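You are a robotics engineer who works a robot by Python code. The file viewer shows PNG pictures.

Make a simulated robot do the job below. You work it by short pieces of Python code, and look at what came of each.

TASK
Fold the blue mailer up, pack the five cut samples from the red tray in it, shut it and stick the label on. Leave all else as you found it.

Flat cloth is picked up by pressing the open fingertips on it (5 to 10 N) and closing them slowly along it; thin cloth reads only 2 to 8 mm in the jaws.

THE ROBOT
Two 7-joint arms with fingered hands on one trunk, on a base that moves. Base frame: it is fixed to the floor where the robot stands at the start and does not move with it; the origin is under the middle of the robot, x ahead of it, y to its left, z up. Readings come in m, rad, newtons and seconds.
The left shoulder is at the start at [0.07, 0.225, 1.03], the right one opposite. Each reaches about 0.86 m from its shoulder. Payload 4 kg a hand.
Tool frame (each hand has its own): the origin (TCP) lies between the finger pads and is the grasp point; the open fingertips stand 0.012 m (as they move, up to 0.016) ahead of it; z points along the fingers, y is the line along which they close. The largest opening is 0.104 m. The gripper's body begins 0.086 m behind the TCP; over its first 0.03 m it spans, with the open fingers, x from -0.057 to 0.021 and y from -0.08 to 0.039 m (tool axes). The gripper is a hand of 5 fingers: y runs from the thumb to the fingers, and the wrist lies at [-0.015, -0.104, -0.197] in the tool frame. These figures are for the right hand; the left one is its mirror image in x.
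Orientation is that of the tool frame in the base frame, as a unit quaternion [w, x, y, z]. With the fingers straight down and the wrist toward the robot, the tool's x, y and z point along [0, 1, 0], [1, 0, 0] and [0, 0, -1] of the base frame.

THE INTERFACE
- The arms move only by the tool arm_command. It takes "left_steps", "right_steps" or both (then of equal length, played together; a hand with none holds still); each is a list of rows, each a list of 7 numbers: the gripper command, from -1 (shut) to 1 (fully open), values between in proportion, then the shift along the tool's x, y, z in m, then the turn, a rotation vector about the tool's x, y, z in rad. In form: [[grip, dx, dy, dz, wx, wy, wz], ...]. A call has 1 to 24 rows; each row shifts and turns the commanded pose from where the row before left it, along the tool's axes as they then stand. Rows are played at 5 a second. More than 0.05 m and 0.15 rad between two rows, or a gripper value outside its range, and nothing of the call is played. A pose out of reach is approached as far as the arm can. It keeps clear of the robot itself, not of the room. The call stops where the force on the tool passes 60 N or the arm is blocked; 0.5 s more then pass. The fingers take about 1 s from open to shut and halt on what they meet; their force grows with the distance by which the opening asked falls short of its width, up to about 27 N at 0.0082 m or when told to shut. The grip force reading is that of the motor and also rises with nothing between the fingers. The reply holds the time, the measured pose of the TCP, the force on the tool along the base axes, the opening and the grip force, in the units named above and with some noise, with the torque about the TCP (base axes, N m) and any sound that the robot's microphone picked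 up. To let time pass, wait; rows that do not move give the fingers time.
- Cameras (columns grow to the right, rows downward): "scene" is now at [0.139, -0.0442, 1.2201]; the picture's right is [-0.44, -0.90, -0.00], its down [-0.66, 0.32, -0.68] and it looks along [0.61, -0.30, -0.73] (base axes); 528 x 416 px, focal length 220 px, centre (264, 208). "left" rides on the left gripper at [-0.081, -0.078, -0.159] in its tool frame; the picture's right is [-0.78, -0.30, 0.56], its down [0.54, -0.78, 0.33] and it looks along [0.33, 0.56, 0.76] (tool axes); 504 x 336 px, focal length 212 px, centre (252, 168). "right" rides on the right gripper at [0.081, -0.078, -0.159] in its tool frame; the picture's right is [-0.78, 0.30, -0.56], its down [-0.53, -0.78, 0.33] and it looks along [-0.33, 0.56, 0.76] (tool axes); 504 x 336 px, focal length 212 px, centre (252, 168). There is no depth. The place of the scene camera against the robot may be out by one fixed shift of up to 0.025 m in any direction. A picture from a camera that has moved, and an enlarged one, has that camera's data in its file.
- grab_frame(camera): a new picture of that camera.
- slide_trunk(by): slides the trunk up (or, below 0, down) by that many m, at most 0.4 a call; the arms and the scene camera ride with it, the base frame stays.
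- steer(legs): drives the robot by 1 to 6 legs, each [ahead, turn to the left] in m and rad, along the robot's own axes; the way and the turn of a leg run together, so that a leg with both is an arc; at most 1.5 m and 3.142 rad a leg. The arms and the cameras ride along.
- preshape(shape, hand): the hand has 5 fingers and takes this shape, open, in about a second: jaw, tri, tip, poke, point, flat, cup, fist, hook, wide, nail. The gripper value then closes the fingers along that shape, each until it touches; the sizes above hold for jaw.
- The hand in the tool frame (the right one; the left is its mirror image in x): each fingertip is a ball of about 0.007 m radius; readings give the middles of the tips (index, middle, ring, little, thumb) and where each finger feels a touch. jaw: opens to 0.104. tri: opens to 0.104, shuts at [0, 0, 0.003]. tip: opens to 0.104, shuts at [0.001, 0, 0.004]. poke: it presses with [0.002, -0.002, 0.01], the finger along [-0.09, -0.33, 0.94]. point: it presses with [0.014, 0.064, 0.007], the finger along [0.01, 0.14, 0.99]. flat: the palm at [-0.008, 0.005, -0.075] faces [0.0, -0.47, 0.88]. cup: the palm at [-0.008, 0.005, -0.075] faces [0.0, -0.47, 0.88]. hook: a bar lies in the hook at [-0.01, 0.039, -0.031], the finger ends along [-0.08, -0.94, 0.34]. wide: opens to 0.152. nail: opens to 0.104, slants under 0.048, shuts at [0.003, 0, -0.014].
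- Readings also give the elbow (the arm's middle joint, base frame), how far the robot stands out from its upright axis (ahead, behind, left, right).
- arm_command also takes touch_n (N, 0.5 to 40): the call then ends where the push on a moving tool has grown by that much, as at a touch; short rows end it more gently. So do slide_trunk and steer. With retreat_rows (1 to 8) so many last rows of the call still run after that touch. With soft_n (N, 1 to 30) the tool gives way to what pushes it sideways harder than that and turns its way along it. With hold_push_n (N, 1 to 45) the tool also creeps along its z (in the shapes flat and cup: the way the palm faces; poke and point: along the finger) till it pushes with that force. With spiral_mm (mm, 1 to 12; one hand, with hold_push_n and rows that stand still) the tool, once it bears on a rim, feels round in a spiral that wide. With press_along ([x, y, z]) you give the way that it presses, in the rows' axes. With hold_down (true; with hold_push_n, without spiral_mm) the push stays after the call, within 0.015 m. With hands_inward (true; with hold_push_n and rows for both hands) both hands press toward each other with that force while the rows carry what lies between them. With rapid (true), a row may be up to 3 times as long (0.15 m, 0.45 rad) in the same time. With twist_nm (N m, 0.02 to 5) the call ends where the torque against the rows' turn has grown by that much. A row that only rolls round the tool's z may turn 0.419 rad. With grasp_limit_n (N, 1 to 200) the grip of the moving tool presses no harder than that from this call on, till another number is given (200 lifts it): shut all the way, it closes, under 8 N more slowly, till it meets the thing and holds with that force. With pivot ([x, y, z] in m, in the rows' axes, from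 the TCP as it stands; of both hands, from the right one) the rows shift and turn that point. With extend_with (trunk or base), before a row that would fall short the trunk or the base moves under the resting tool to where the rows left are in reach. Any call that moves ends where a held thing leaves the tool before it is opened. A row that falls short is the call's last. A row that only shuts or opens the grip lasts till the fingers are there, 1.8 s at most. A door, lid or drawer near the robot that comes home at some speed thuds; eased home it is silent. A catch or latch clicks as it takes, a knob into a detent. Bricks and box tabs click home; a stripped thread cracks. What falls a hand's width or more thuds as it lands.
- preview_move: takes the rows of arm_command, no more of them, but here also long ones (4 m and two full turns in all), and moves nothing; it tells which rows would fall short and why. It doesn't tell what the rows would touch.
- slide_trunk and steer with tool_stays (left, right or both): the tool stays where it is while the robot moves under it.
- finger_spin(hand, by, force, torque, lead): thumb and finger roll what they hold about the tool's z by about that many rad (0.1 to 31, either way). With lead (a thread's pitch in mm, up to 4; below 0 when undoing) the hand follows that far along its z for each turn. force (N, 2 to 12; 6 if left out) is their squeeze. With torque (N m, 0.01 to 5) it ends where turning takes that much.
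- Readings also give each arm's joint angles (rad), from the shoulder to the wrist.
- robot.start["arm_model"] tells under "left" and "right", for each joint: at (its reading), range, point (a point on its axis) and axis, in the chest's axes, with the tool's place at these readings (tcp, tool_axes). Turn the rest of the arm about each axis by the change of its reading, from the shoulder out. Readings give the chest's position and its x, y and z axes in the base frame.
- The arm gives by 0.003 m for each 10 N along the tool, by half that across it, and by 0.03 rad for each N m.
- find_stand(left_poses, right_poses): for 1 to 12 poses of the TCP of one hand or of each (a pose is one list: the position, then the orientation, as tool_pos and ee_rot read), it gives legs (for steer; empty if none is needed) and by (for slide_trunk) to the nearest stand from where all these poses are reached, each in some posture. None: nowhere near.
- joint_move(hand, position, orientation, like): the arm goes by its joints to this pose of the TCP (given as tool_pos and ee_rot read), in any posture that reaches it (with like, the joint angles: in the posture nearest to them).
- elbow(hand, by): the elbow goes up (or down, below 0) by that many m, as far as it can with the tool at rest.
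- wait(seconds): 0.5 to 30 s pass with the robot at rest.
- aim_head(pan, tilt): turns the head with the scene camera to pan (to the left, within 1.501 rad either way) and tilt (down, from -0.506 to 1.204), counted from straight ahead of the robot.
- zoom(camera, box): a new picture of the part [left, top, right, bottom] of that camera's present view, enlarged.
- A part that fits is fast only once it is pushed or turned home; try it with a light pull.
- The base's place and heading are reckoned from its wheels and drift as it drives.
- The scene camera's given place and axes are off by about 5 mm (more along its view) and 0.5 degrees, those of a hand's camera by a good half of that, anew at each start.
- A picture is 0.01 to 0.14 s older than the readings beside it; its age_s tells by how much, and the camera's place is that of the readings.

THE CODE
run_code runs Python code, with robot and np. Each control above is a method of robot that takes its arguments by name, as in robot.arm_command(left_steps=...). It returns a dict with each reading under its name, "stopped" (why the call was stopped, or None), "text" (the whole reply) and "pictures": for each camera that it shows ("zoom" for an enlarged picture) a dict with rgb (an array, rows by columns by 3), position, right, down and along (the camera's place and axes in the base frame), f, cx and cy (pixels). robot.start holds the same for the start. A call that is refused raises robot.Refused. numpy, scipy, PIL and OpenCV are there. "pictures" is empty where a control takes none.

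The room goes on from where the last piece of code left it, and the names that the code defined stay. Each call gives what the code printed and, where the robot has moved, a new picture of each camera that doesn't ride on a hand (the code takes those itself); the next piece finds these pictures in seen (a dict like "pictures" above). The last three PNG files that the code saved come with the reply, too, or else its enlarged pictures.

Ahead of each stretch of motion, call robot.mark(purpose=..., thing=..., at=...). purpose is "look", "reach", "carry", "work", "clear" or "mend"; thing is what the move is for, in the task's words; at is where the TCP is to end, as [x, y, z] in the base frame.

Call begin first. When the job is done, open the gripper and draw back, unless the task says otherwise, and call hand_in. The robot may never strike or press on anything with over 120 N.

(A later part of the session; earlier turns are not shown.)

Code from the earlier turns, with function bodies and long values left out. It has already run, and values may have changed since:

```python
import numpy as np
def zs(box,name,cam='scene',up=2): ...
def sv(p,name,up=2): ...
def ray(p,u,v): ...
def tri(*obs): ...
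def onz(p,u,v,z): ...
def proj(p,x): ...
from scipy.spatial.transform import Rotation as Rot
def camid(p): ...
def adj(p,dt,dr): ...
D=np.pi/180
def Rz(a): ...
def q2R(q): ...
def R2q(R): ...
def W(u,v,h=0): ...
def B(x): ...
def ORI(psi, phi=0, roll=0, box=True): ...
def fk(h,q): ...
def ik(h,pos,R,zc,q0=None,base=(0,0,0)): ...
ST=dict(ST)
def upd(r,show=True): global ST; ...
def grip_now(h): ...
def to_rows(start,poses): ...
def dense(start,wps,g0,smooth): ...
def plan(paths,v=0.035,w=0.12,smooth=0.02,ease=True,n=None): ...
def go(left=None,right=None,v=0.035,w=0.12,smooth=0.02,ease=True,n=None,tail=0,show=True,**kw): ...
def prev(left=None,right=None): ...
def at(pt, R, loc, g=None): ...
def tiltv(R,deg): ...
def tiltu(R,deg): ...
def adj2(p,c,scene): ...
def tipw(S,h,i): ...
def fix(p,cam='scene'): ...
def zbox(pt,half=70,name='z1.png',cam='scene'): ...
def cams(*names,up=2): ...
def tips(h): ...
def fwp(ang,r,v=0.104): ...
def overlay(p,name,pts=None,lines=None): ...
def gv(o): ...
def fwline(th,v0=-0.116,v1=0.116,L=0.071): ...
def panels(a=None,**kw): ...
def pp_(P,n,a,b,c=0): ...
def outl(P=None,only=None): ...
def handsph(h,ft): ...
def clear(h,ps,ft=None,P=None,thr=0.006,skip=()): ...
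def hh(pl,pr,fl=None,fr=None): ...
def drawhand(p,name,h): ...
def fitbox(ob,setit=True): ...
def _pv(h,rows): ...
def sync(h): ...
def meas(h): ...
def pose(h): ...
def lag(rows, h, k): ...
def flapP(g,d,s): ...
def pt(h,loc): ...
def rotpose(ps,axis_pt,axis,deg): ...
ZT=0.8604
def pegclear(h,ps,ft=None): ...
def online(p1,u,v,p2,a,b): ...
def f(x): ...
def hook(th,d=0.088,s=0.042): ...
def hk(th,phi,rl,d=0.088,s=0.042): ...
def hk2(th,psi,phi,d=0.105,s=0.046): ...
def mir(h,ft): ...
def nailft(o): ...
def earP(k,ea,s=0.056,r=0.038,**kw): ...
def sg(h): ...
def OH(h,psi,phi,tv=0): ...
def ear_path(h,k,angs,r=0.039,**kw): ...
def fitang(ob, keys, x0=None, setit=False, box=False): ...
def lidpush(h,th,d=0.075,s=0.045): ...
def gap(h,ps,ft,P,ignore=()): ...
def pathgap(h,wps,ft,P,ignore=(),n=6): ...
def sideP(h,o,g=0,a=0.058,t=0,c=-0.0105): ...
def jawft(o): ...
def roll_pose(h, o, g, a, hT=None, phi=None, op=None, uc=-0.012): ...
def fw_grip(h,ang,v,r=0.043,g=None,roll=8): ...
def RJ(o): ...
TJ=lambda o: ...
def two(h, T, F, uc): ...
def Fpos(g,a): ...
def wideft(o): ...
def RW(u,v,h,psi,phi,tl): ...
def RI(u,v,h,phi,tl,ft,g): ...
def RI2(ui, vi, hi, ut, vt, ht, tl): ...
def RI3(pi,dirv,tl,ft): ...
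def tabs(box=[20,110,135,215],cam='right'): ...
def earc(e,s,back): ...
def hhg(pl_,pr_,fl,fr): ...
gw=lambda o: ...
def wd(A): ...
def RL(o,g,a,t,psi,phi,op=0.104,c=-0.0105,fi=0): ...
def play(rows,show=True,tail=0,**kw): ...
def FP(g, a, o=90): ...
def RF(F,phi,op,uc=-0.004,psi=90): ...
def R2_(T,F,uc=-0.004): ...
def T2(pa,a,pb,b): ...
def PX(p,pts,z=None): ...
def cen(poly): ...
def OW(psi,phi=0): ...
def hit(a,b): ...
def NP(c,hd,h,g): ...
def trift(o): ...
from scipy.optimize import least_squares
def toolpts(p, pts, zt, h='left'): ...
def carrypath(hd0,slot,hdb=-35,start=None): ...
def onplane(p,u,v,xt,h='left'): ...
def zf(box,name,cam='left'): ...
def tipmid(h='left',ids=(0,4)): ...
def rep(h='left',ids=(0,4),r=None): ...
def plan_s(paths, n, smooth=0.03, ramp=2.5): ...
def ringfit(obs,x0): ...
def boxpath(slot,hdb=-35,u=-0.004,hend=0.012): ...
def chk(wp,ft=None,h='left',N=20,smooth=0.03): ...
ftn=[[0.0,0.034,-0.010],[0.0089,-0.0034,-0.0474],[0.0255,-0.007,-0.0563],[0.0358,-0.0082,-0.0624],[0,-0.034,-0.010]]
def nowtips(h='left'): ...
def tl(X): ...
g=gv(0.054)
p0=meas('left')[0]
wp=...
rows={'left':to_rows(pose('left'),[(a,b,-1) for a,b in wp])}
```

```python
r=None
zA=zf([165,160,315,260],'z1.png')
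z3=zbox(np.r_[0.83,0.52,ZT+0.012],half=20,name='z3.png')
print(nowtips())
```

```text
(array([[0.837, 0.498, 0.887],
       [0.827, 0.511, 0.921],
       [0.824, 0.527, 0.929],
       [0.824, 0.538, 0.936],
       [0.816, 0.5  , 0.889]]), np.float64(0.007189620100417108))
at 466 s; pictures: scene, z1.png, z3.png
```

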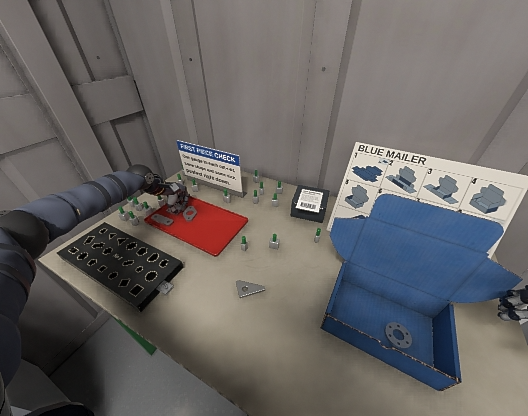

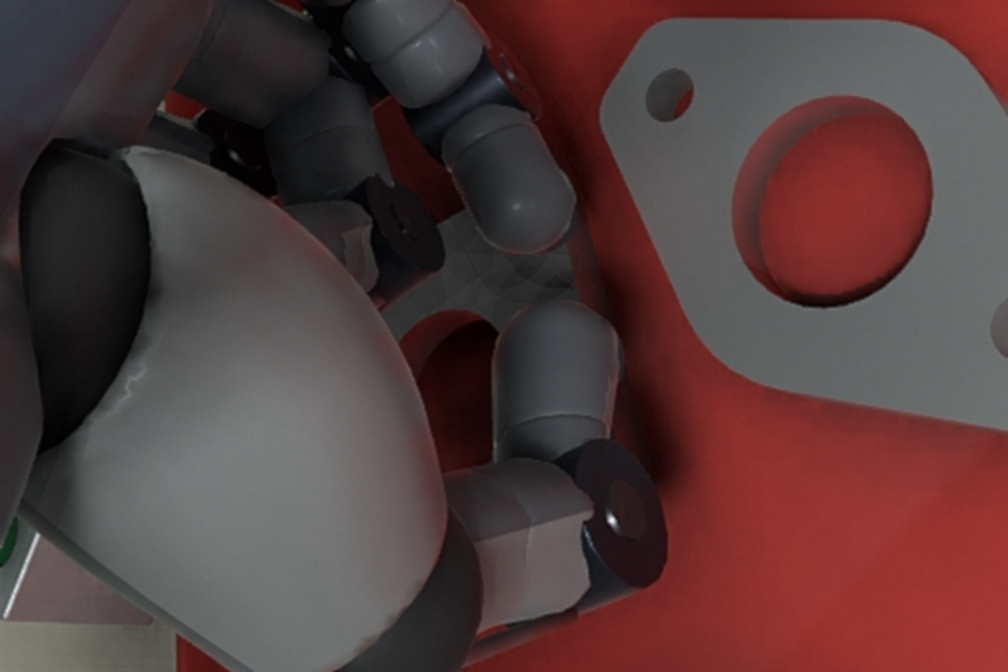

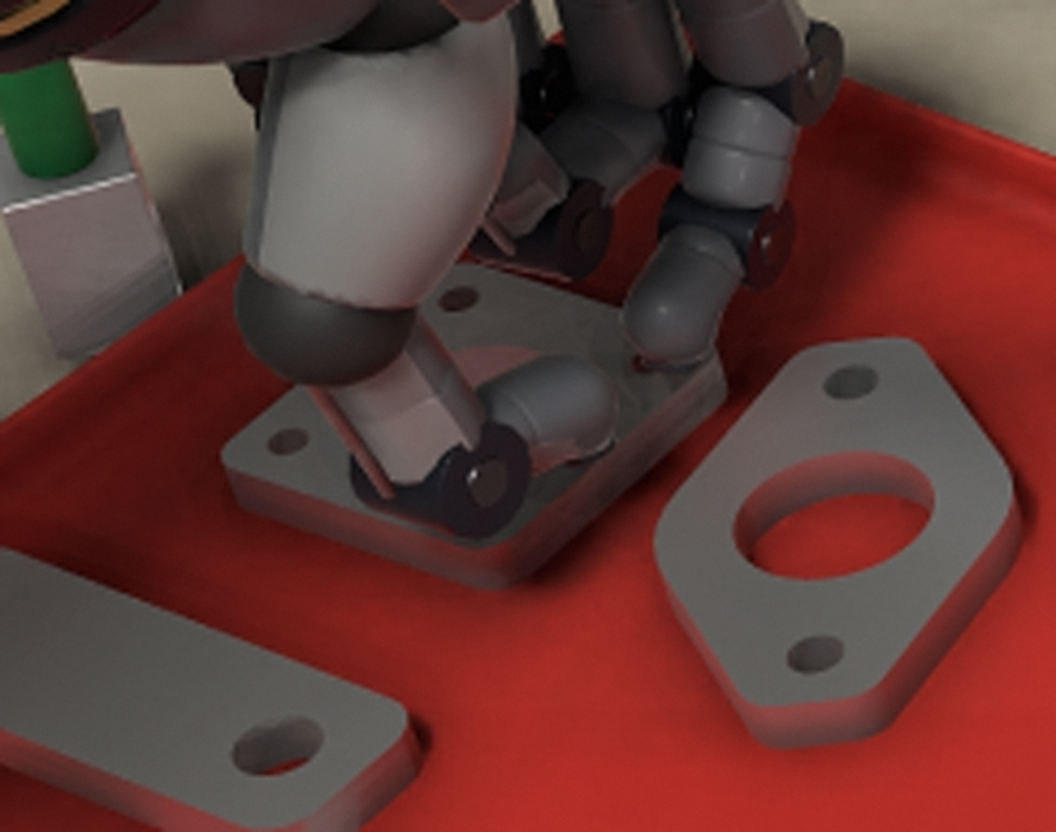

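```python
Hd=PX(z3,[(850,382),(815,654)]);b2=(Hd-np.array([[0.8505,0.4787],[0.7969,0.4515]])).mean(0)+[0.0014,0.001];print(b2)
H=PX(z3,[(459,298),(287,442)])-b2;e=H[0]-H[1];print(np.linalg.norm(e));e/=np.linalg.norm(e);hd=np.degrees(np.arctan2(e[1],e[0]))
Ed=PX(z3,[(235,473),(470,543)]);e2=Ed[0]-Ed[1];print(np.degrees(np.arctan2(e2[1],e2[0]))-90)
SQ=H.mean(0)-0.018*np.array([-e[1],e[0]]);print(hd,SQ)
robot.mark(purpose='mend',thing='square sample',at=[float(SQ[0]),float(SQ[1]),ZT+0.001])
print(sync('left'))
R=OW(hd,1.8);print('thumb-index dz',(R@[0,-0.066,0])[2])
tm=np.array([0,-0.0003,-0.0105])
ps=at(np.r_[SQ,ZT+0.012],R,tm);print('peg',pegclear('left',ps,ftn))
r=go(left=[at(np.r_[SQ,ZT+0.023],R,tm,gv(0.0528))],v=0.008,tail=2);rep()
zE=zf([165,130,375,270],'z1.png')
```

```text
[0.00370801 0.00585401]
0.03654956863401171
-4.43951027998709
-6.53117931610761 [0.82900102 0.52877639]
(array([-0.0015, -0.0016, -0.0009]), array([-0.001,  0.   ,  0.005]), np.float64(1.0))
thumb-index dz -0.0020731100991564673
peg 12
t 467.1 stopped: None
  left box [0.0714 0.7332 0.0108] F [-0.8, 0.3, 0.7] T [0.0, 0.01, -0.01] op 0.0526 ff 0.1 q [ 1.11  0.98 -1.21  0.84  1.66 -0.74 -0.41]
  right box [ 0.0238 -0.1875  0.1455] F [0.9, 0.0, -0.6] T [0.0, -0.02, -0.05] op 0.0692 ff 0.0 q [ 1.64  1.63 -1.88  1.74 -0.42  1.06  1.54]
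   > left_mean force: [0.09, -0.44, 0.13]
   > right_mean force: [0.01, -0.04, 0.33]
   > left joints allow a turn about the tool's z of: [0.349, -1.92]
tipsW [[0.8644, 0.5258, 0.0263], [0.7968, 0.5341, 0.0237]] tool [[-0.0004, 0.0341, -0.0114], [0.0002, -0.0341, -0.011]] op 0.0526 ff 0.1 touch None
at 467 s; pictures: scene, z1.png
```

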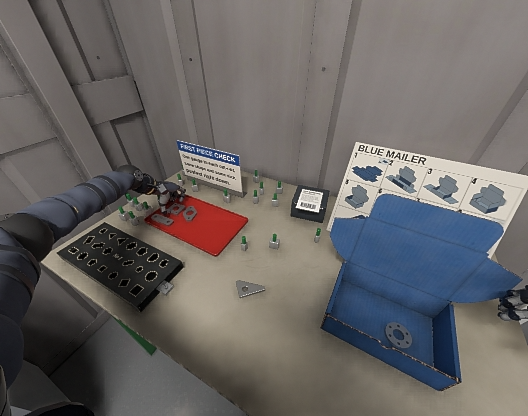

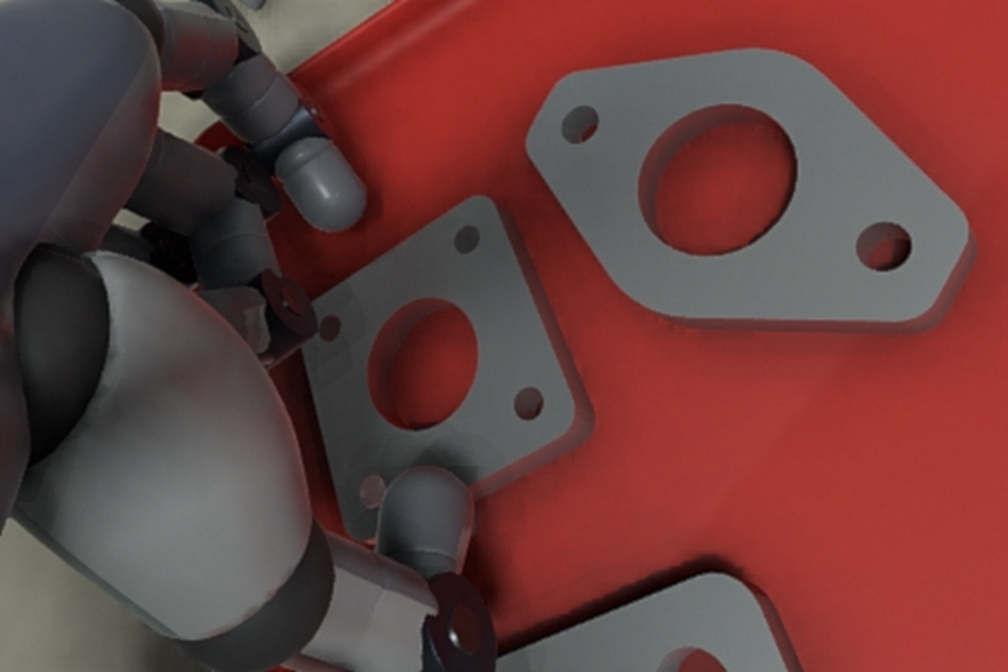

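```python
H=PX(zE,[(467,238),(528,403),(372,491),(329,327)]);c=H.mean(0);e=(H[0]-H[1]+H[3]-H[2]);e2=(H[3]-H[0]+H[2]-H[1])
hd=(np.degrees(np.arctan2(e[1],e[0]))+np.degrees(np.arctan2(e2[1],e2[0]))-90)/2;print(c,hd)
ey=np.array([np.cos(hd*D),np.sin(hd*D)]);ex=np.array([-ey[1],ey[0]])
SQ=c-0.0012*ey-0.0008*ex
m=(tipw(ST,'left',0)+tipw(ST,'left',4))/2;d=SQ-m[:2];print(SQ,m,d@ex,d@ey)
R_=meas('left')[1];hm=np.degrees(np.arctan2(R_[1,1],R_[0,1]));print('hand hd',hm)
g=gv(0.0528);dz=m[2]-ZT-0.0118
rows=[[g,d@ex,d@ey,0.002,0,0,-(hd-hm)*D],[g,0,0,(dz-0.002)*0.4,0,0,0],[g,0,0,(dz-0.002)*0.4,0,0,0],[g,0,0,(dz-0.002)*0.2,0,0,0]]+[[g,0,0,0,0,0,0]]*3
r=play({'left':rows},hold_push_n=5,grasp_limit_n=7);rep()
zE=zf([165,130,375,270],'z1.png')
```

```text
[0.83002229 0.52827321] -6.944759660062097
[0.82873436 0.52762418] [0.83062421 0.52990543 0.88539374] -0.002493024284355956 -0.0016001459090624762
hand hd -6.488524411079644
t 468.8 stopped: None
  left box [ 0.0716  0.7303 -0.0015] F [-0.9, 0.7, 7.5] T [0.04, 0.2, 0.0] op 0.053 ff 0.0 q [ 1.09  0.96 -1.2   0.83  1.66 -0.72 -0.43]
  right box [ 0.0228 -0.1891  0.147 ] F [0.1, -0.2, -0.5] T [0.0, -0.01, 0.02] op 0.0692 ff 0.1 q [ 1.64  1.63 -1.88  1.74 -0.42  1.06  1.54]
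   > left_mean force: [-1.6, 0.03, 7.69]
   > left_touch: [-, -, -, -, [0.0045, -0.0303, -0.0035]]
   > right_mean force: [0.17, 0.01, -0.12]
   > left joints allow a turn about the tool's z of: [0.349, -1.92]
tipsW [[0.864, 0.5225, 0.014], [0.7959, 0.5319, 0.0119]] tool [[-0.0004, 0.0341, -0.0114], [0.0006, -0.0347, -0.0115]] op 0.053 ff 0.0 touch [None, None, None, None, [0.0045, -0.0303, -0.0035]]
at 469 s; pictures: scene, z1.png
```

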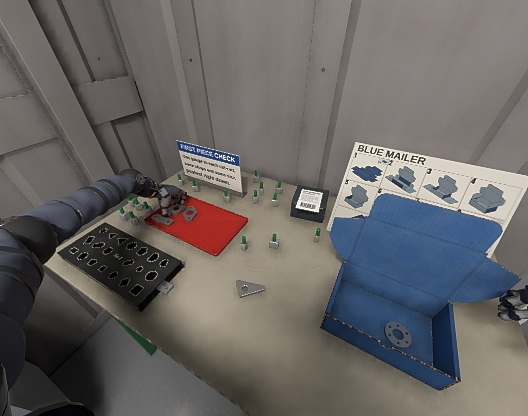

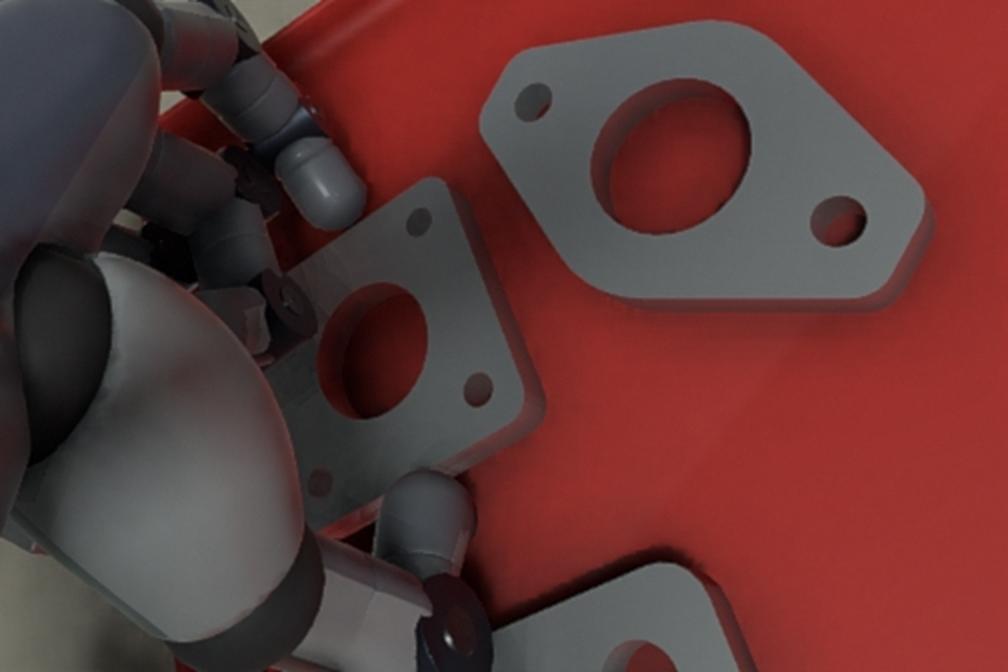

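```python
r=play({'left':[[g,0,0,0.0006,0.02,0,0]]+[[-1,0,0,0,0,0,0]]*6},hold_push_n=8,grasp_limit_n=6);rep()
zA=zf([180,150,330,250],'z1.png')
z3=zbox(np.r_[0.83,0.52,ZT+0.012],half=20,name='z3.png')
```

```text
t 471.1 stopped: None
  left box [ 0.0697  0.7306 -0.0037] F [-1.1, 0.1, 7.6] T [0.03, 0.18, 0.01] op 0.0495 ff 6.1 q [ 1.09  0.94 -1.2   0.79  1.66 -0.74 -0.44]
  right box [ 0.0226 -0.1891  0.1472] F [0.2, -0.1, 0.1] T [-0.02, -0.03, 0.01] op 0.0692 ff 0.0 q [ 1.64  1.63 -1.88  1.74 -0.42  1.06  1.54]
   > left_mean force: [-1.24, -0.51, 7.25]
   > left_touch: [[-0.0015, 0.0264, -0.011], -, -, -, [0.0023, -0.0273, -0.0082]]
   > right_mean force: [0.08, -0.07, -0.06]
   > left joints allow a turn about the tool's z of: [0.349, -1.745]
tipsW [[0.8578, 0.5231, 0.0124], [0.7969, 0.532, 0.0111]] tool [[-0.0013, 0.0296, -0.0126], [0.0003, -0.032, -0.0123]] op 0.0495 ff 6.1 touch [[-0.0015, 0.0264, -0.011], None, None, None, [0.0023, -0.0273, -0.0082]]
at 471 s; pictures: scene, z1.png, z3.png
```

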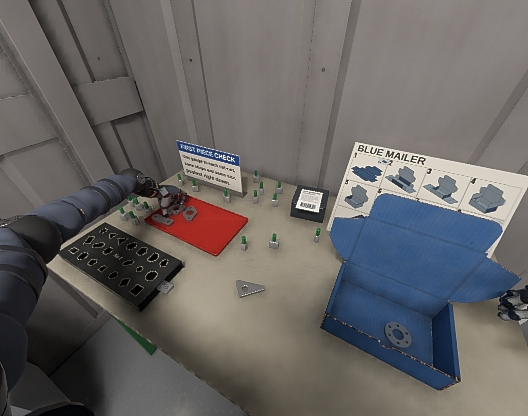

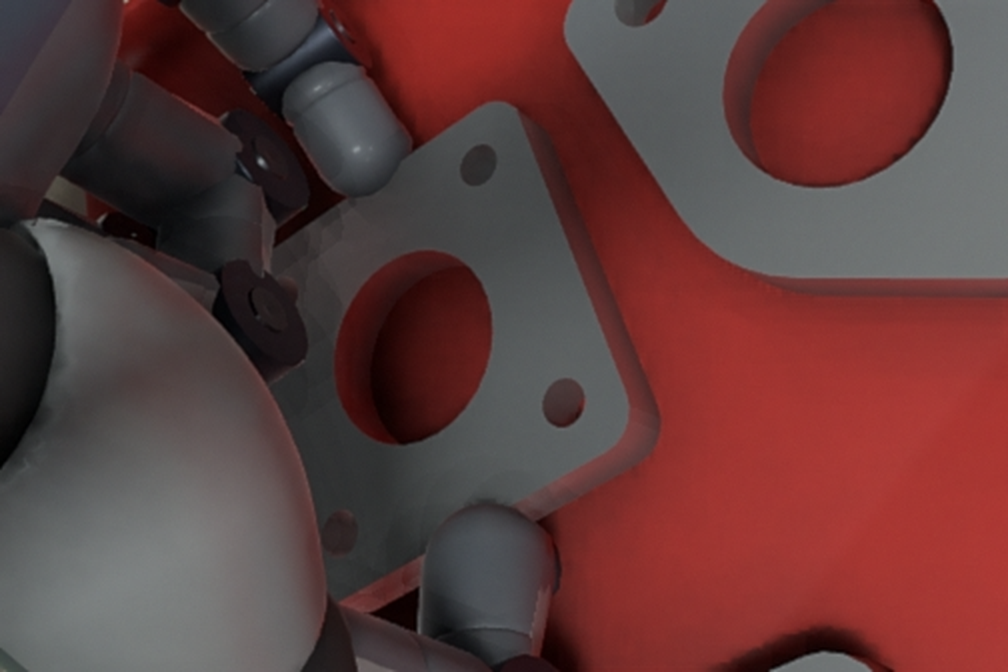

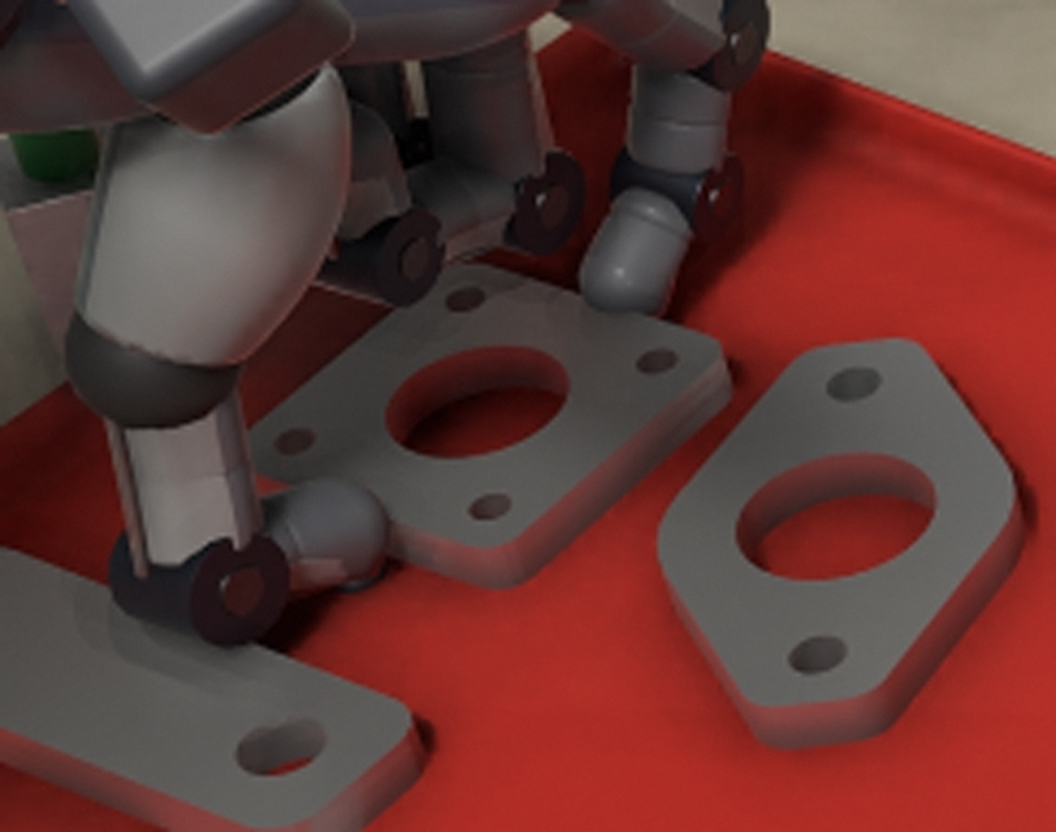

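```python
r=play({'left':[[-1,0,0,0.0008,0.014,0,0],[-1,0,0,0.0008,0.014,0,0],[-1,0,0,0,0,0,0]]},hold_push_n=10,grasp_limit_n=6);rep()
zA=zf([180,150,330,250],'z1.png')
```

```text
t 471.9 stopped: None
  left box [ 0.0693  0.7299 -0.0049] F [-1.8, 0.8, 9.2] T [0.04, 0.1, 0.05] op 0.0474 ff 6.6 q [ 1.11  0.92 -1.2   0.76  1.66 -0.77 -0.45]
  right box [ 0.0223 -0.1893  0.1473] F [-0.9, 0.7, -0.6] T [0.0, -0.03, 0.02] op 0.0692 ff 0.1 q [ 1.64  1.63 -1.88  1.74 -0.42  1.06  1.54]
   > left_touch: [[-0.0019, 0.0258, -0.0116], -, -, -, [0.0023, -0.0274, -0.0089]]
   > left joints allow a turn about the tool's z of: [0.175, -1.745]
tipsW [[0.8575, 0.5224, 0.0122], [0.7969, 0.5308, 0.0126]] tool [[-0.0013, 0.0294, -0.0144], [-0.0001, -0.0318, -0.0142]] op 0.0474 ff 6.6 touch [[-0.0019, 0.0258, -0.0116], None, None, None, [0.0023, -0.0274, -0.0089]]
at 472 s; pictures: scene, z1.png
```

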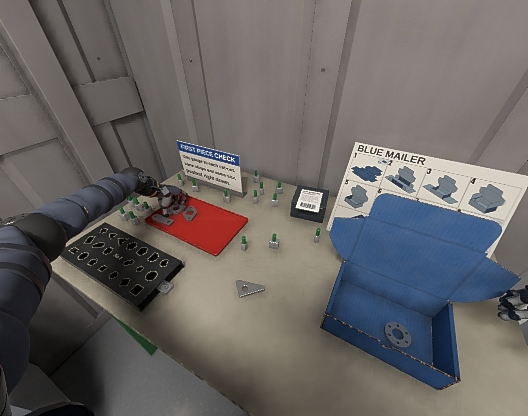

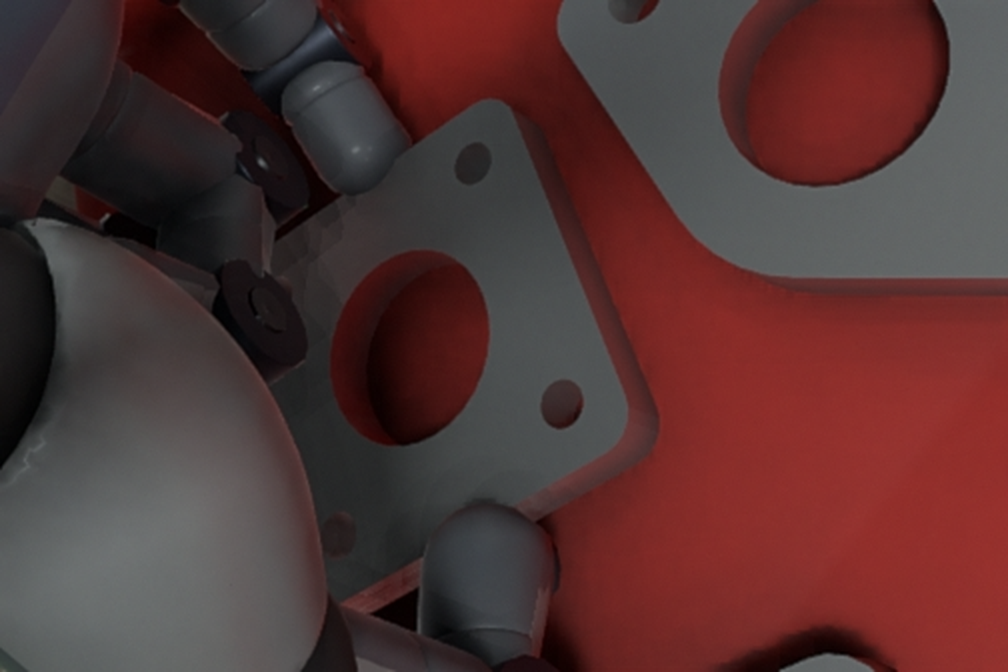

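```python
robot.mark(purpose='work',thing='square sample: rest its edge on the next sample for a deeper grip',at=[0.828,0.501,ZT+0.006])
print(sync('left'));p0=meas('left')[0];Rc=pose('left')[1]
wp=[p0+[0,0,0.001],p0+[0,-0.002,0.007],p0+[0,-0.008,0.0108],p0+[0,-0.018,0.0108],p0+[0,-0.026,0.0085]]
r=play({'left':to_rows(pose('left'),[(a,Rc,-1) for a in wp])},grasp_limit_n=8);rep()
zB=zf([180,150,330,250],'z1.png')
z3=zbox(np.r_[0.83,0.505,ZT+0.015],half=20,name='z3.png')
```

```text
(array([ 0.0014,  0.0003, -0.0069]), array([ 0.006, -0.   ,  0.003]), np.float64(1.0))
t 473.4 stopped: None
  left box [0.0753 0.7043 0.0039] F [0.0, 0.5, -0.6] T [0.0, 0.0, -0.03] op 0.0489 ff 8.1 q [ 1.11  0.97 -1.24  0.92  1.56 -0.76 -0.28]
  right box [ 0.0241 -0.1881  0.1448] F [0.4, 0.5, -0.2] T [0.0, 0.02, -0.02] op 0.0692 ff 0.0 q [ 1.64  1.63 -1.87  1.74 -0.42  1.06  1.54]
   > left_touch: [[0.0024, 0.0267, -0.0067], -, -, -, [-0.0002, -0.0248, -0.0111]]
   > left joints allow a turn about the tool's z of: [0.524, -1.92]
tipsW [[0.8598, 0.4961, 0.0197], [0.7979, 0.504, 0.0213]] tool [[-0.0011, 0.0312, -0.0132], [-0.0006, -0.0312, -0.014]] op 0.0489 ff 8.1 touch [[0.0024, 0.0267, -0.0067], None, None, None, [-0.0002, -0.0248, -0.0111]]
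at 473 s; pictures: scene, z1.png, z3.png
```

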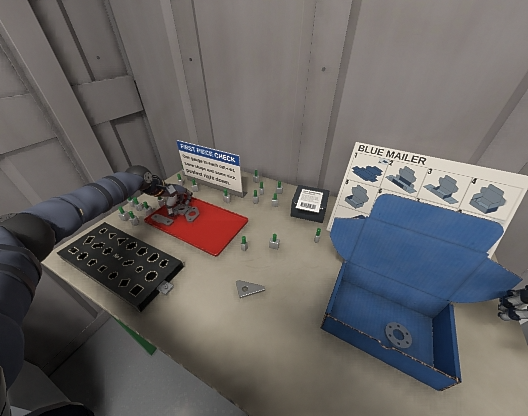

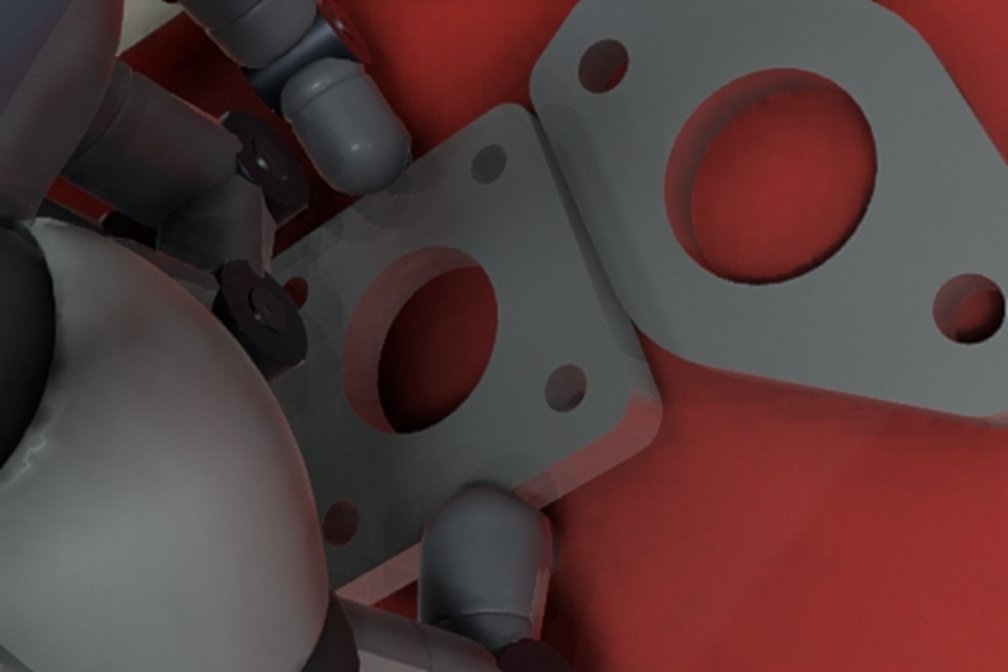

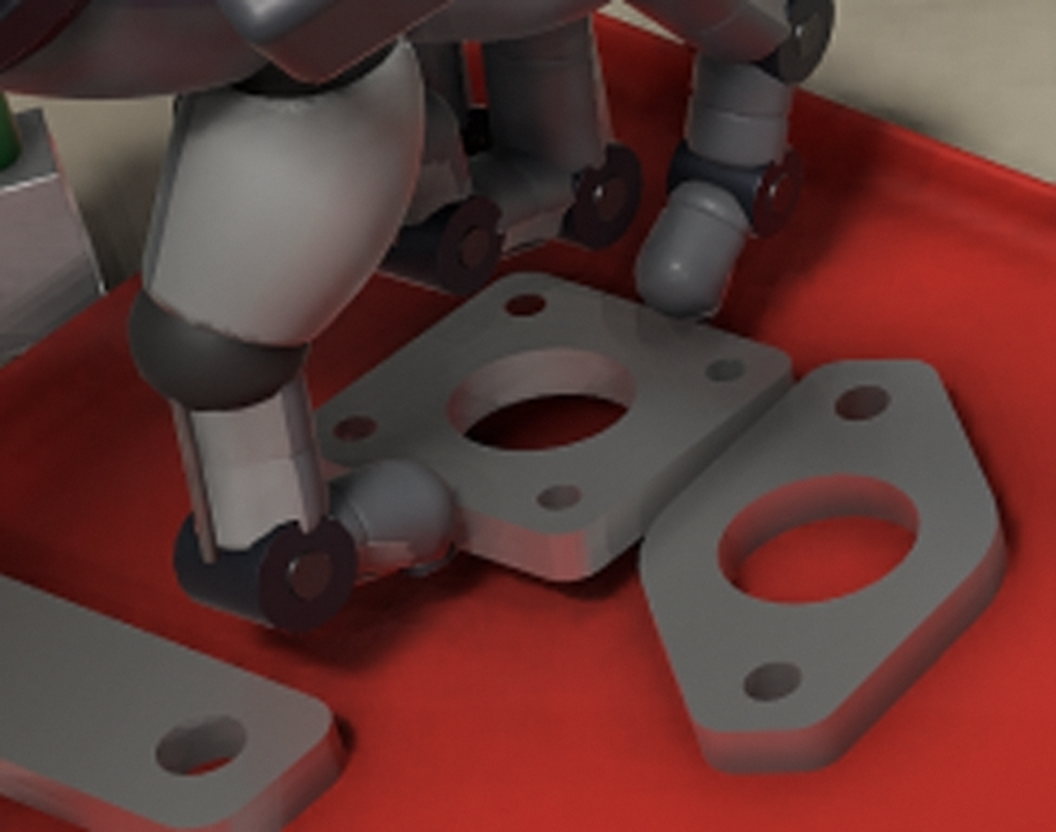

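```python
r=play({'left':[[-1,0.001,0,-0.005,0,0,0],[-1,-0.002,0,-0.004,0,0,0],[-1,-0.008,0,0,0,0,0],[-1,-0.004,0,0.003,0,0,0]]});rep()
zB=zf([180,150,330,250],'z1.png')
z3=zbox(np.r_[0.83,0.495,ZT+0.015],half=20,name='z3.png')
```

```text
t 474.7 stopped: None
  left box [0.0768 0.6919 0.0086] F [-0.8, 0.1, -1.0] T [0.0, 0.03, 0.06] op 0.0489 ff 8.1 q [ 1.12  0.99 -1.24  0.99  1.52 -0.77 -0.2 ]
  right box [ 0.0239 -0.188   0.1448] F [-0.3, -0.5, -0.2] T [0.01, 0.03, -0.05] op 0.0692 ff 0.0 q [ 1.64  1.63 -1.88  1.74 -0.42  1.06  1.54]
   > left_touch: [[0.003, 0.027, -0.0066], -, -, -, [0.0003, -0.0254, -0.0109]]
   > left joints allow a turn about the tool's z of: [0.524, -1.92]
tipsW [[0.8588, 0.4835, 0.0243], [0.7969, 0.4915, 0.0261]] tool [[-0.0011, 0.0312, -0.0132], [-0.0006, -0.0312, -0.014]] op 0.0489 ff 8.1 touch [[0.003, 0.027, -0.0066], None, None, None, [0.0003, -0.0254, -0.0109]]
at 475 s; pictures: scene, z1.png, z3.png
```

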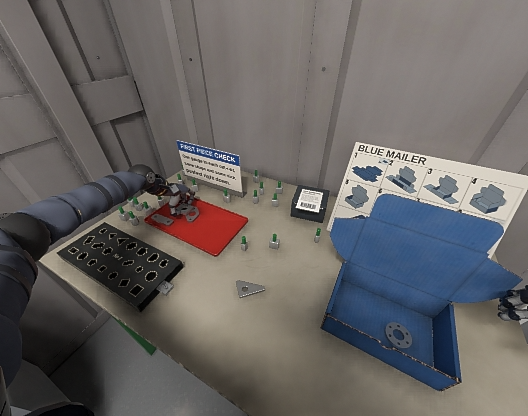

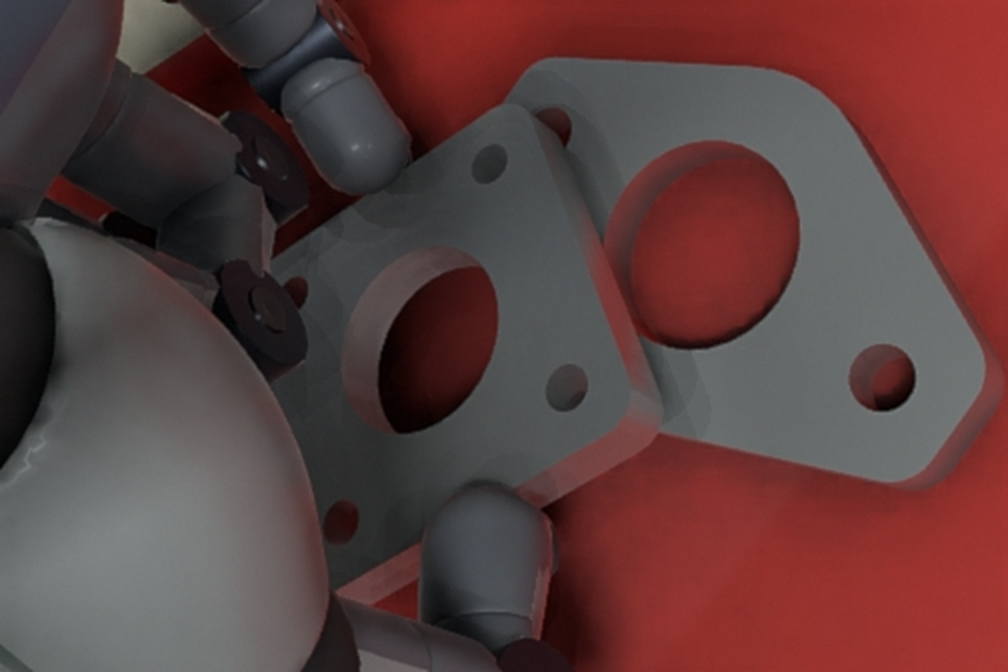

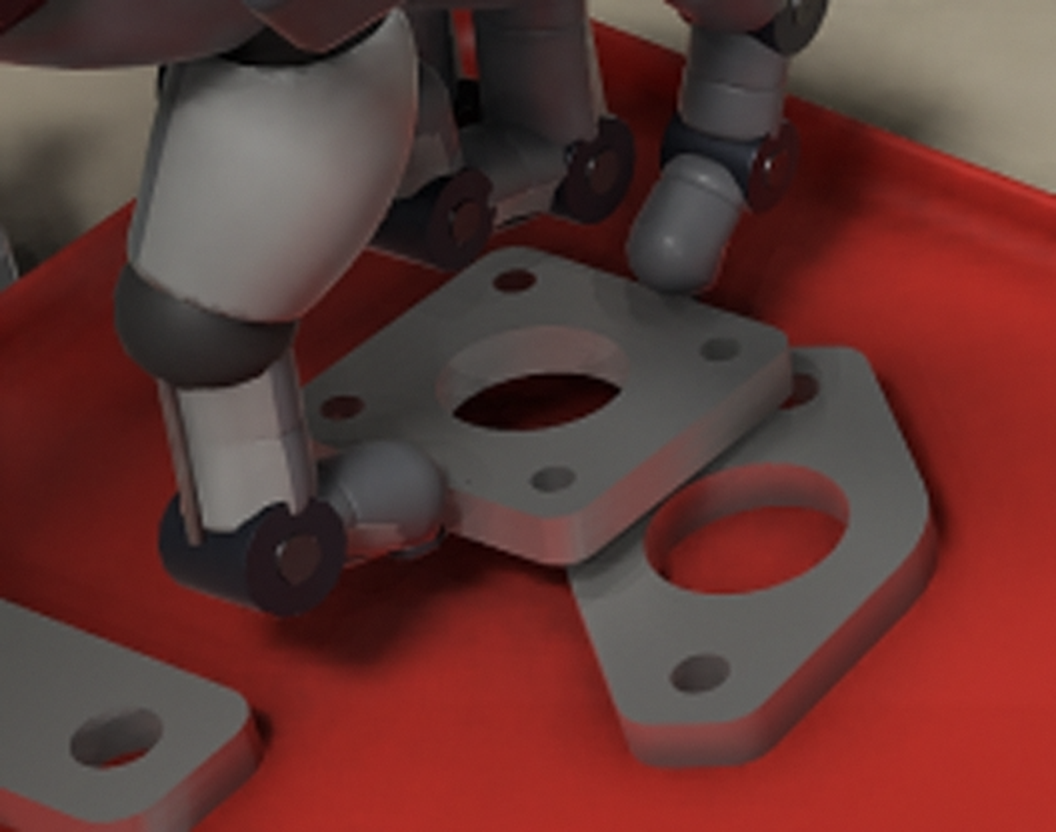

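```python
g=gv(0.0575)
r=play({'left':[[-1,0,0,0.003,0,0,0],[g,0,0,0.001,0,0,0],[g,0,0,0,0,0,0],[g,0,0,0,0,0,0]]});rep()
zB=zf([180,150,330,250],'z1.png')
z3=zbox(np.r_[0.83,0.495,ZT+0.015],half=20,name='z3.png')
```

```text
t 476.5 stopped: None
  left box [0.0763 0.6916 0.0059] F [0.0, -0.3, -0.5] T [-0.04, 0.0, -0.02] op 0.0572 ff 0.1 q [ 1.11  0.98 -1.24  0.98  1.52 -0.76 -0.2 ]
  right box [ 0.0239 -0.1882  0.1447] F [0.2, 0.0, 0.2] T [-0.02, 0.01, 0.0] op 0.0692 ff 0.1 q [ 1.64  1.63 -1.88  1.74 -0.42  1.06  1.54]
   > left_mean force: [0.04, -0.15, -0.31]
   > right_mean force: [0.17, -0.51, 0.15]
   > left joints allow a turn about the tool's z of: [0.524, -1.92]
tipsW [[0.8614, 0.4833, 0.0156], [0.7914, 0.493, 0.018]] tool [[-0.0008, 0.0345, -0.0073], [0.0003, -0.0362, -0.0085]] op 0.0572 ff 0.1 touch None
at 476 s; pictures: scene, z1.png, z3.png
```

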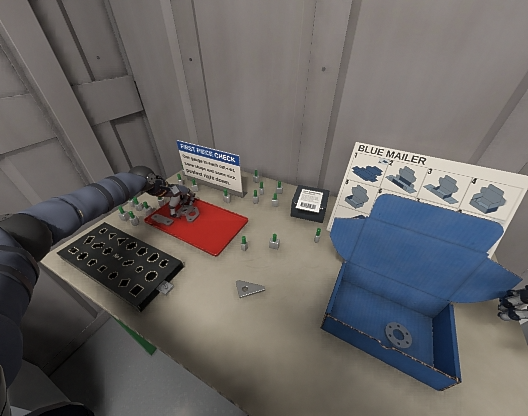

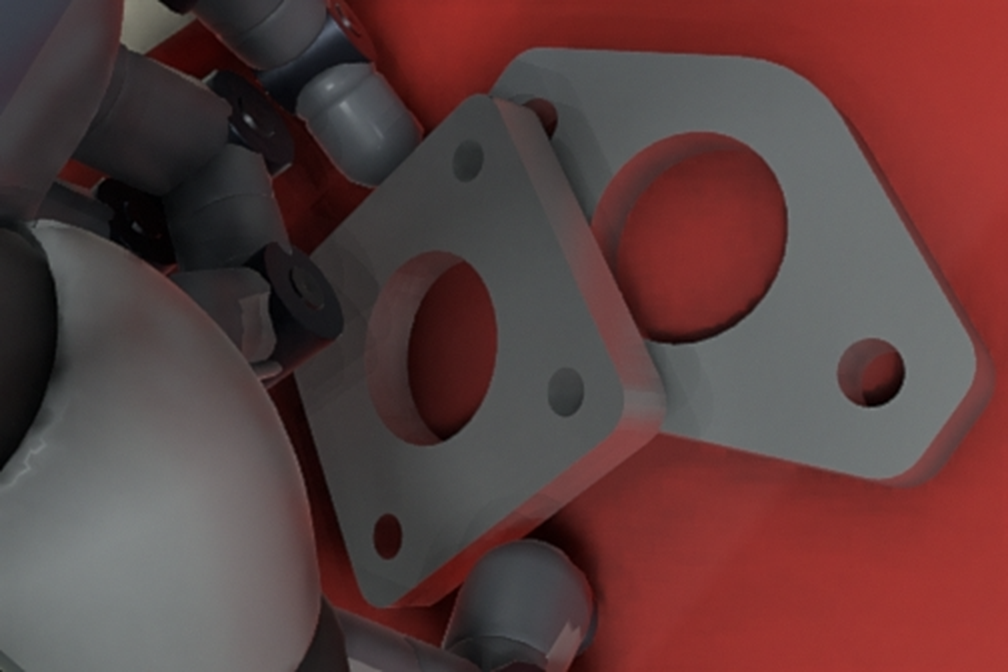

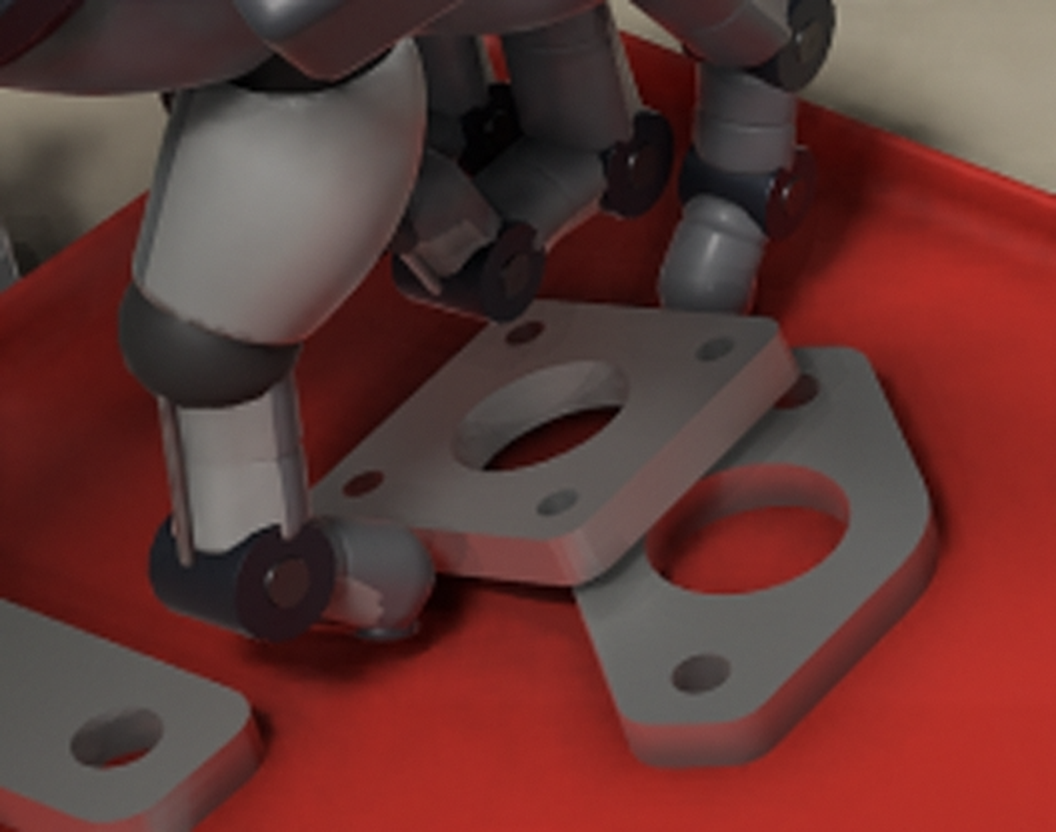

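```python
L=np.array([[0.018,-0.018,0],[-0.018,-0.018,0],[-0.018,0.018,0],[0.018,0.018,0]])
def platefit(L,obs,x0,zfix=None):
    def f(a):
        X=a[:3]+L@(Rot.from_rotvec([a[3],a[4],0]).as_matrix()@Rz(a[5])).T
        o=[(proj(p,X[i]+bb)*2-uv) for p,pk,bb in obs for i,uv in enumerate(pk) if uv is not None]
        if zfix is not None:o.append([(a[2]-zfix)*5000])
        return np.concatenate(o)
    s=least_squares(f,x0);return s.x,np.abs(s.fun).max()
a,e_=platefit(L,[(zB,[(468,161),(565,391),(387,536),None],np.zeros(3))],[0.827,0.488,ZT+0.016,-0.2,0,-0.12],ZT+0.0155)
n_=Rot.from_rotvec([a[3],a[4],0]).as_matrix()[:,2];cm=a[:3]-0.00375*n_
P_,R_=meas('left');t=R_.T@(cm-P_);print(a.round(4),e_,np.degrees(a[3:]).round(1),t.round(4))
dx=float(np.clip(t[0]-0.0008,-0.003,0.003));dy=float(np.clip(t[1]-0.0012+0.0008,-0.002,0.002))
r=play({'left':[[gv(0.054),dx,dy,0.003,-0.02,0,0],[gv(0.054),0,0,0.0028,0,0,0],[-1,0,0,0,0,0,0],[-1,0,0,0,0,0,0],[-1,0,0,0,0,0,0]]},grasp_limit_n=12);rep()
zC=zf([180,150,330,250],'z1.png')
z3=zbox(np.r_[0.83,0.495,ZT+0.015],half=20,name='z3.png')
```

```text
[ 0.8285  0.4892  0.8758 -0.2189  0.0293 -0.0758] 1.026530939970968 [-12.5   1.7  -4.3] [ 0.0002  0.0013 -0.0029]
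t 478.7 stopped: None
  left box [7.670e-02 6.908e-01 1.000e-04] F [-0.2, -0.2, 0.5] T [0.01, 0.02, 0.02] op 0.0533 ff 12.4 q [ 1.09  0.98 -1.24  0.99  1.52 -0.73 -0.21]
  right box [ 0.024  -0.1882  0.1447] F [-0.1, 0.2, -0.7] T [0.0, 0.03, -0.04] op 0.0692 ff 0.0 q [ 1.64  1.63 -1.88  1.74 -0.42  1.06  1.54]
   > left_mean force: [0.16, 0.16, -0.29]
   > left_touch: [[-0.001, 0.0265, -0.0101], -, -, -, [-0.0005, -0.0262, -0.0111]]
   > right_mean force: [-0.08, -0.04, 0.05]
   > left joints allow a turn about the tool's z of: [0.524, -1.92]
tipsW [[0.8578, 0.484, 0.0121], [0.7967, 0.4913, 0.0144]] tool [[0.0002, 0.0307, -0.0088], [0.0002, -0.0308, -0.0115]] op 0.0533 ff 12.4 touch [[-0.001, 0.0265, -0.0101], None, None, None, [-0.0005, -0.0262, -0.0111]]
at 479 s; pictures: scene, z1.png, z3.png
```

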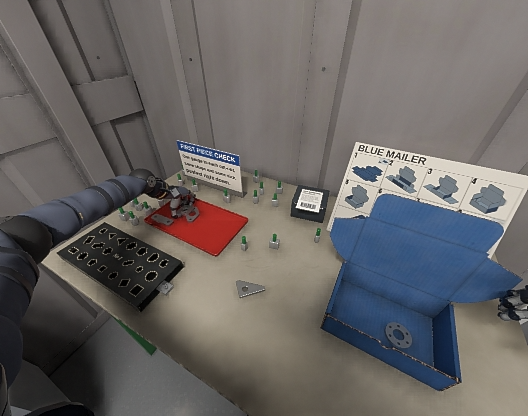

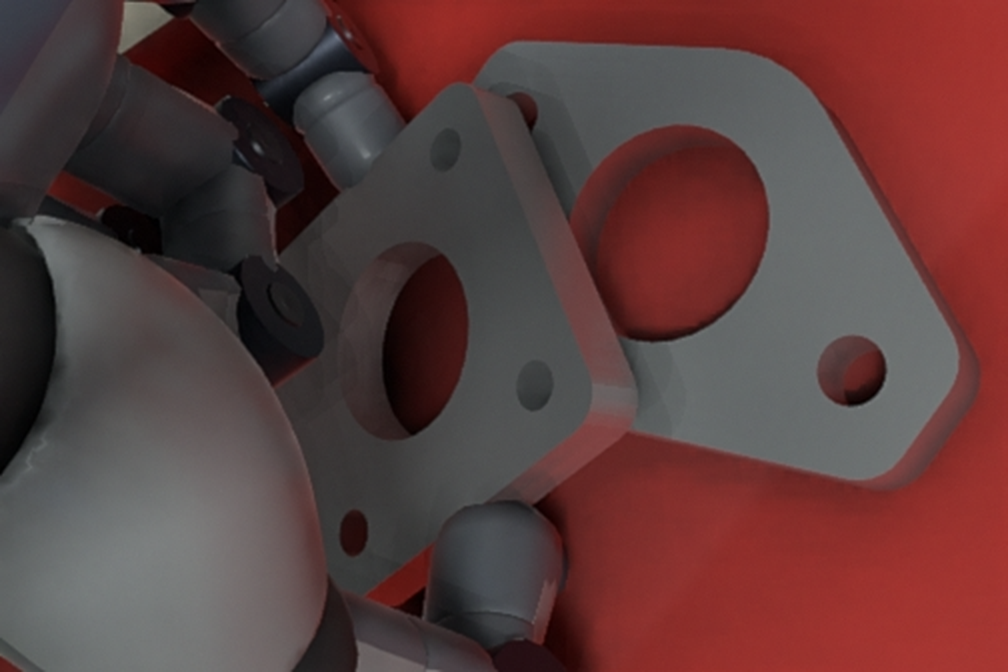

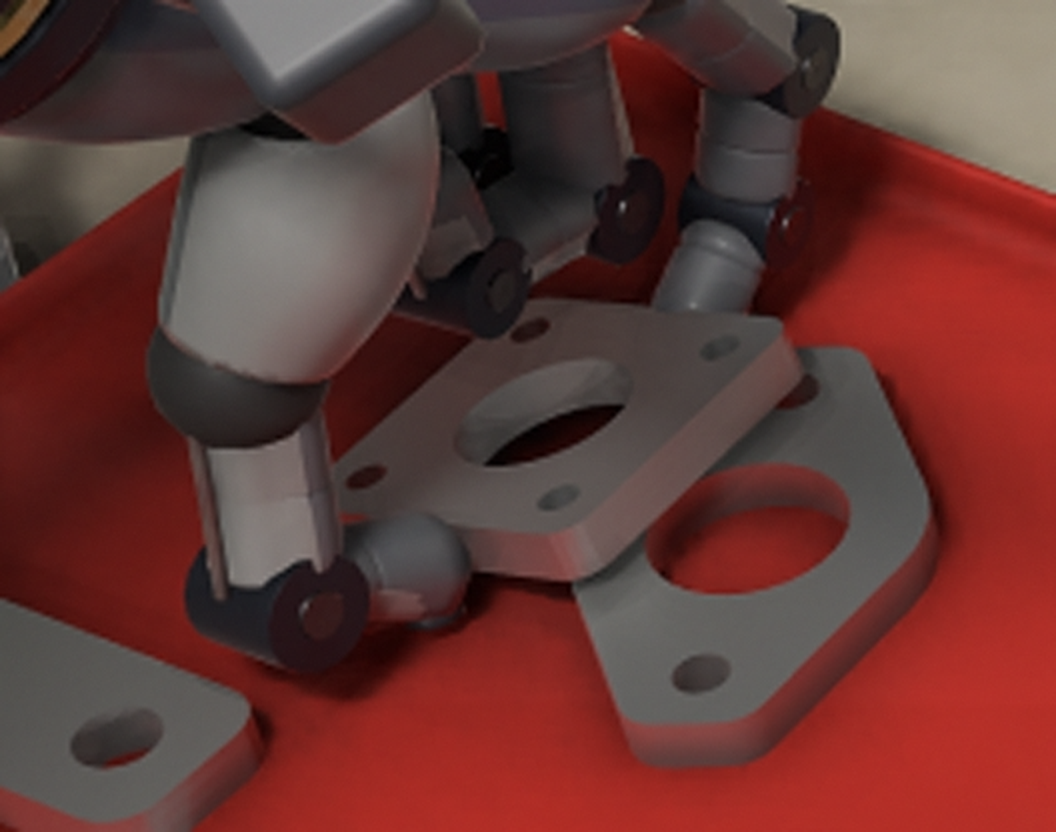

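```python
robot.mark(purpose='carry',thing='square sample',at=W(-0.004,0.04,0.003).tolist())
sync('left');p0=meas('left')[0]
rows=plan_s({'left':[(p0+[0,0,0.018],OW(-7)),(np.r_[0.78,0.42,ZT+0.03],OW(-12)),(np.r_[0.725,0.35,ZT+0.04],OW(-18))]},8,smooth=0.015,ramp=2.5)
r=play(rows);rep()
zD=zf([180,150,330,250],'z2.png')
```

```text
t 480.7 stopped: None
  left box [0.0054 0.5363 0.0378] F [0.2, 0.1, -1.4] T [-0.01, -0.01, 0.03] op 0.0533 ff 12.3 q [ 1.08  1.24 -1.31  1.76  1.2  -0.77  0.29]
  right box [ 0.024  -0.1881  0.1447] F [0.4, -0.1, -0.1] T [0.02, -0.01, 0.01] op 0.0692 ff 0.0 q [ 1.64  1.63 -1.87  1.74 -0.42  1.06  1.54]
   > left_touch: [[-0.0018, 0.0259, -0.0101], -, -, -, [0.0006, -0.026, -0.0114]]
   > left joints allow a turn about the tool's z of: [2.967, -2.793]
tipsW [[0.7546, 0.3419, 0.0496], [0.6962, 0.361, 0.0522]] tool [[0.0002, 0.0307, -0.0088], [0.0002, -0.0308, -0.0115]] op 0.0533 ff 12.3 touch [[-0.0018, 0.0259, -0.0101], None, None, None, [0.0006, -0.026, -0.0114]]
at 481 s; pictures: scene, z2.png
```

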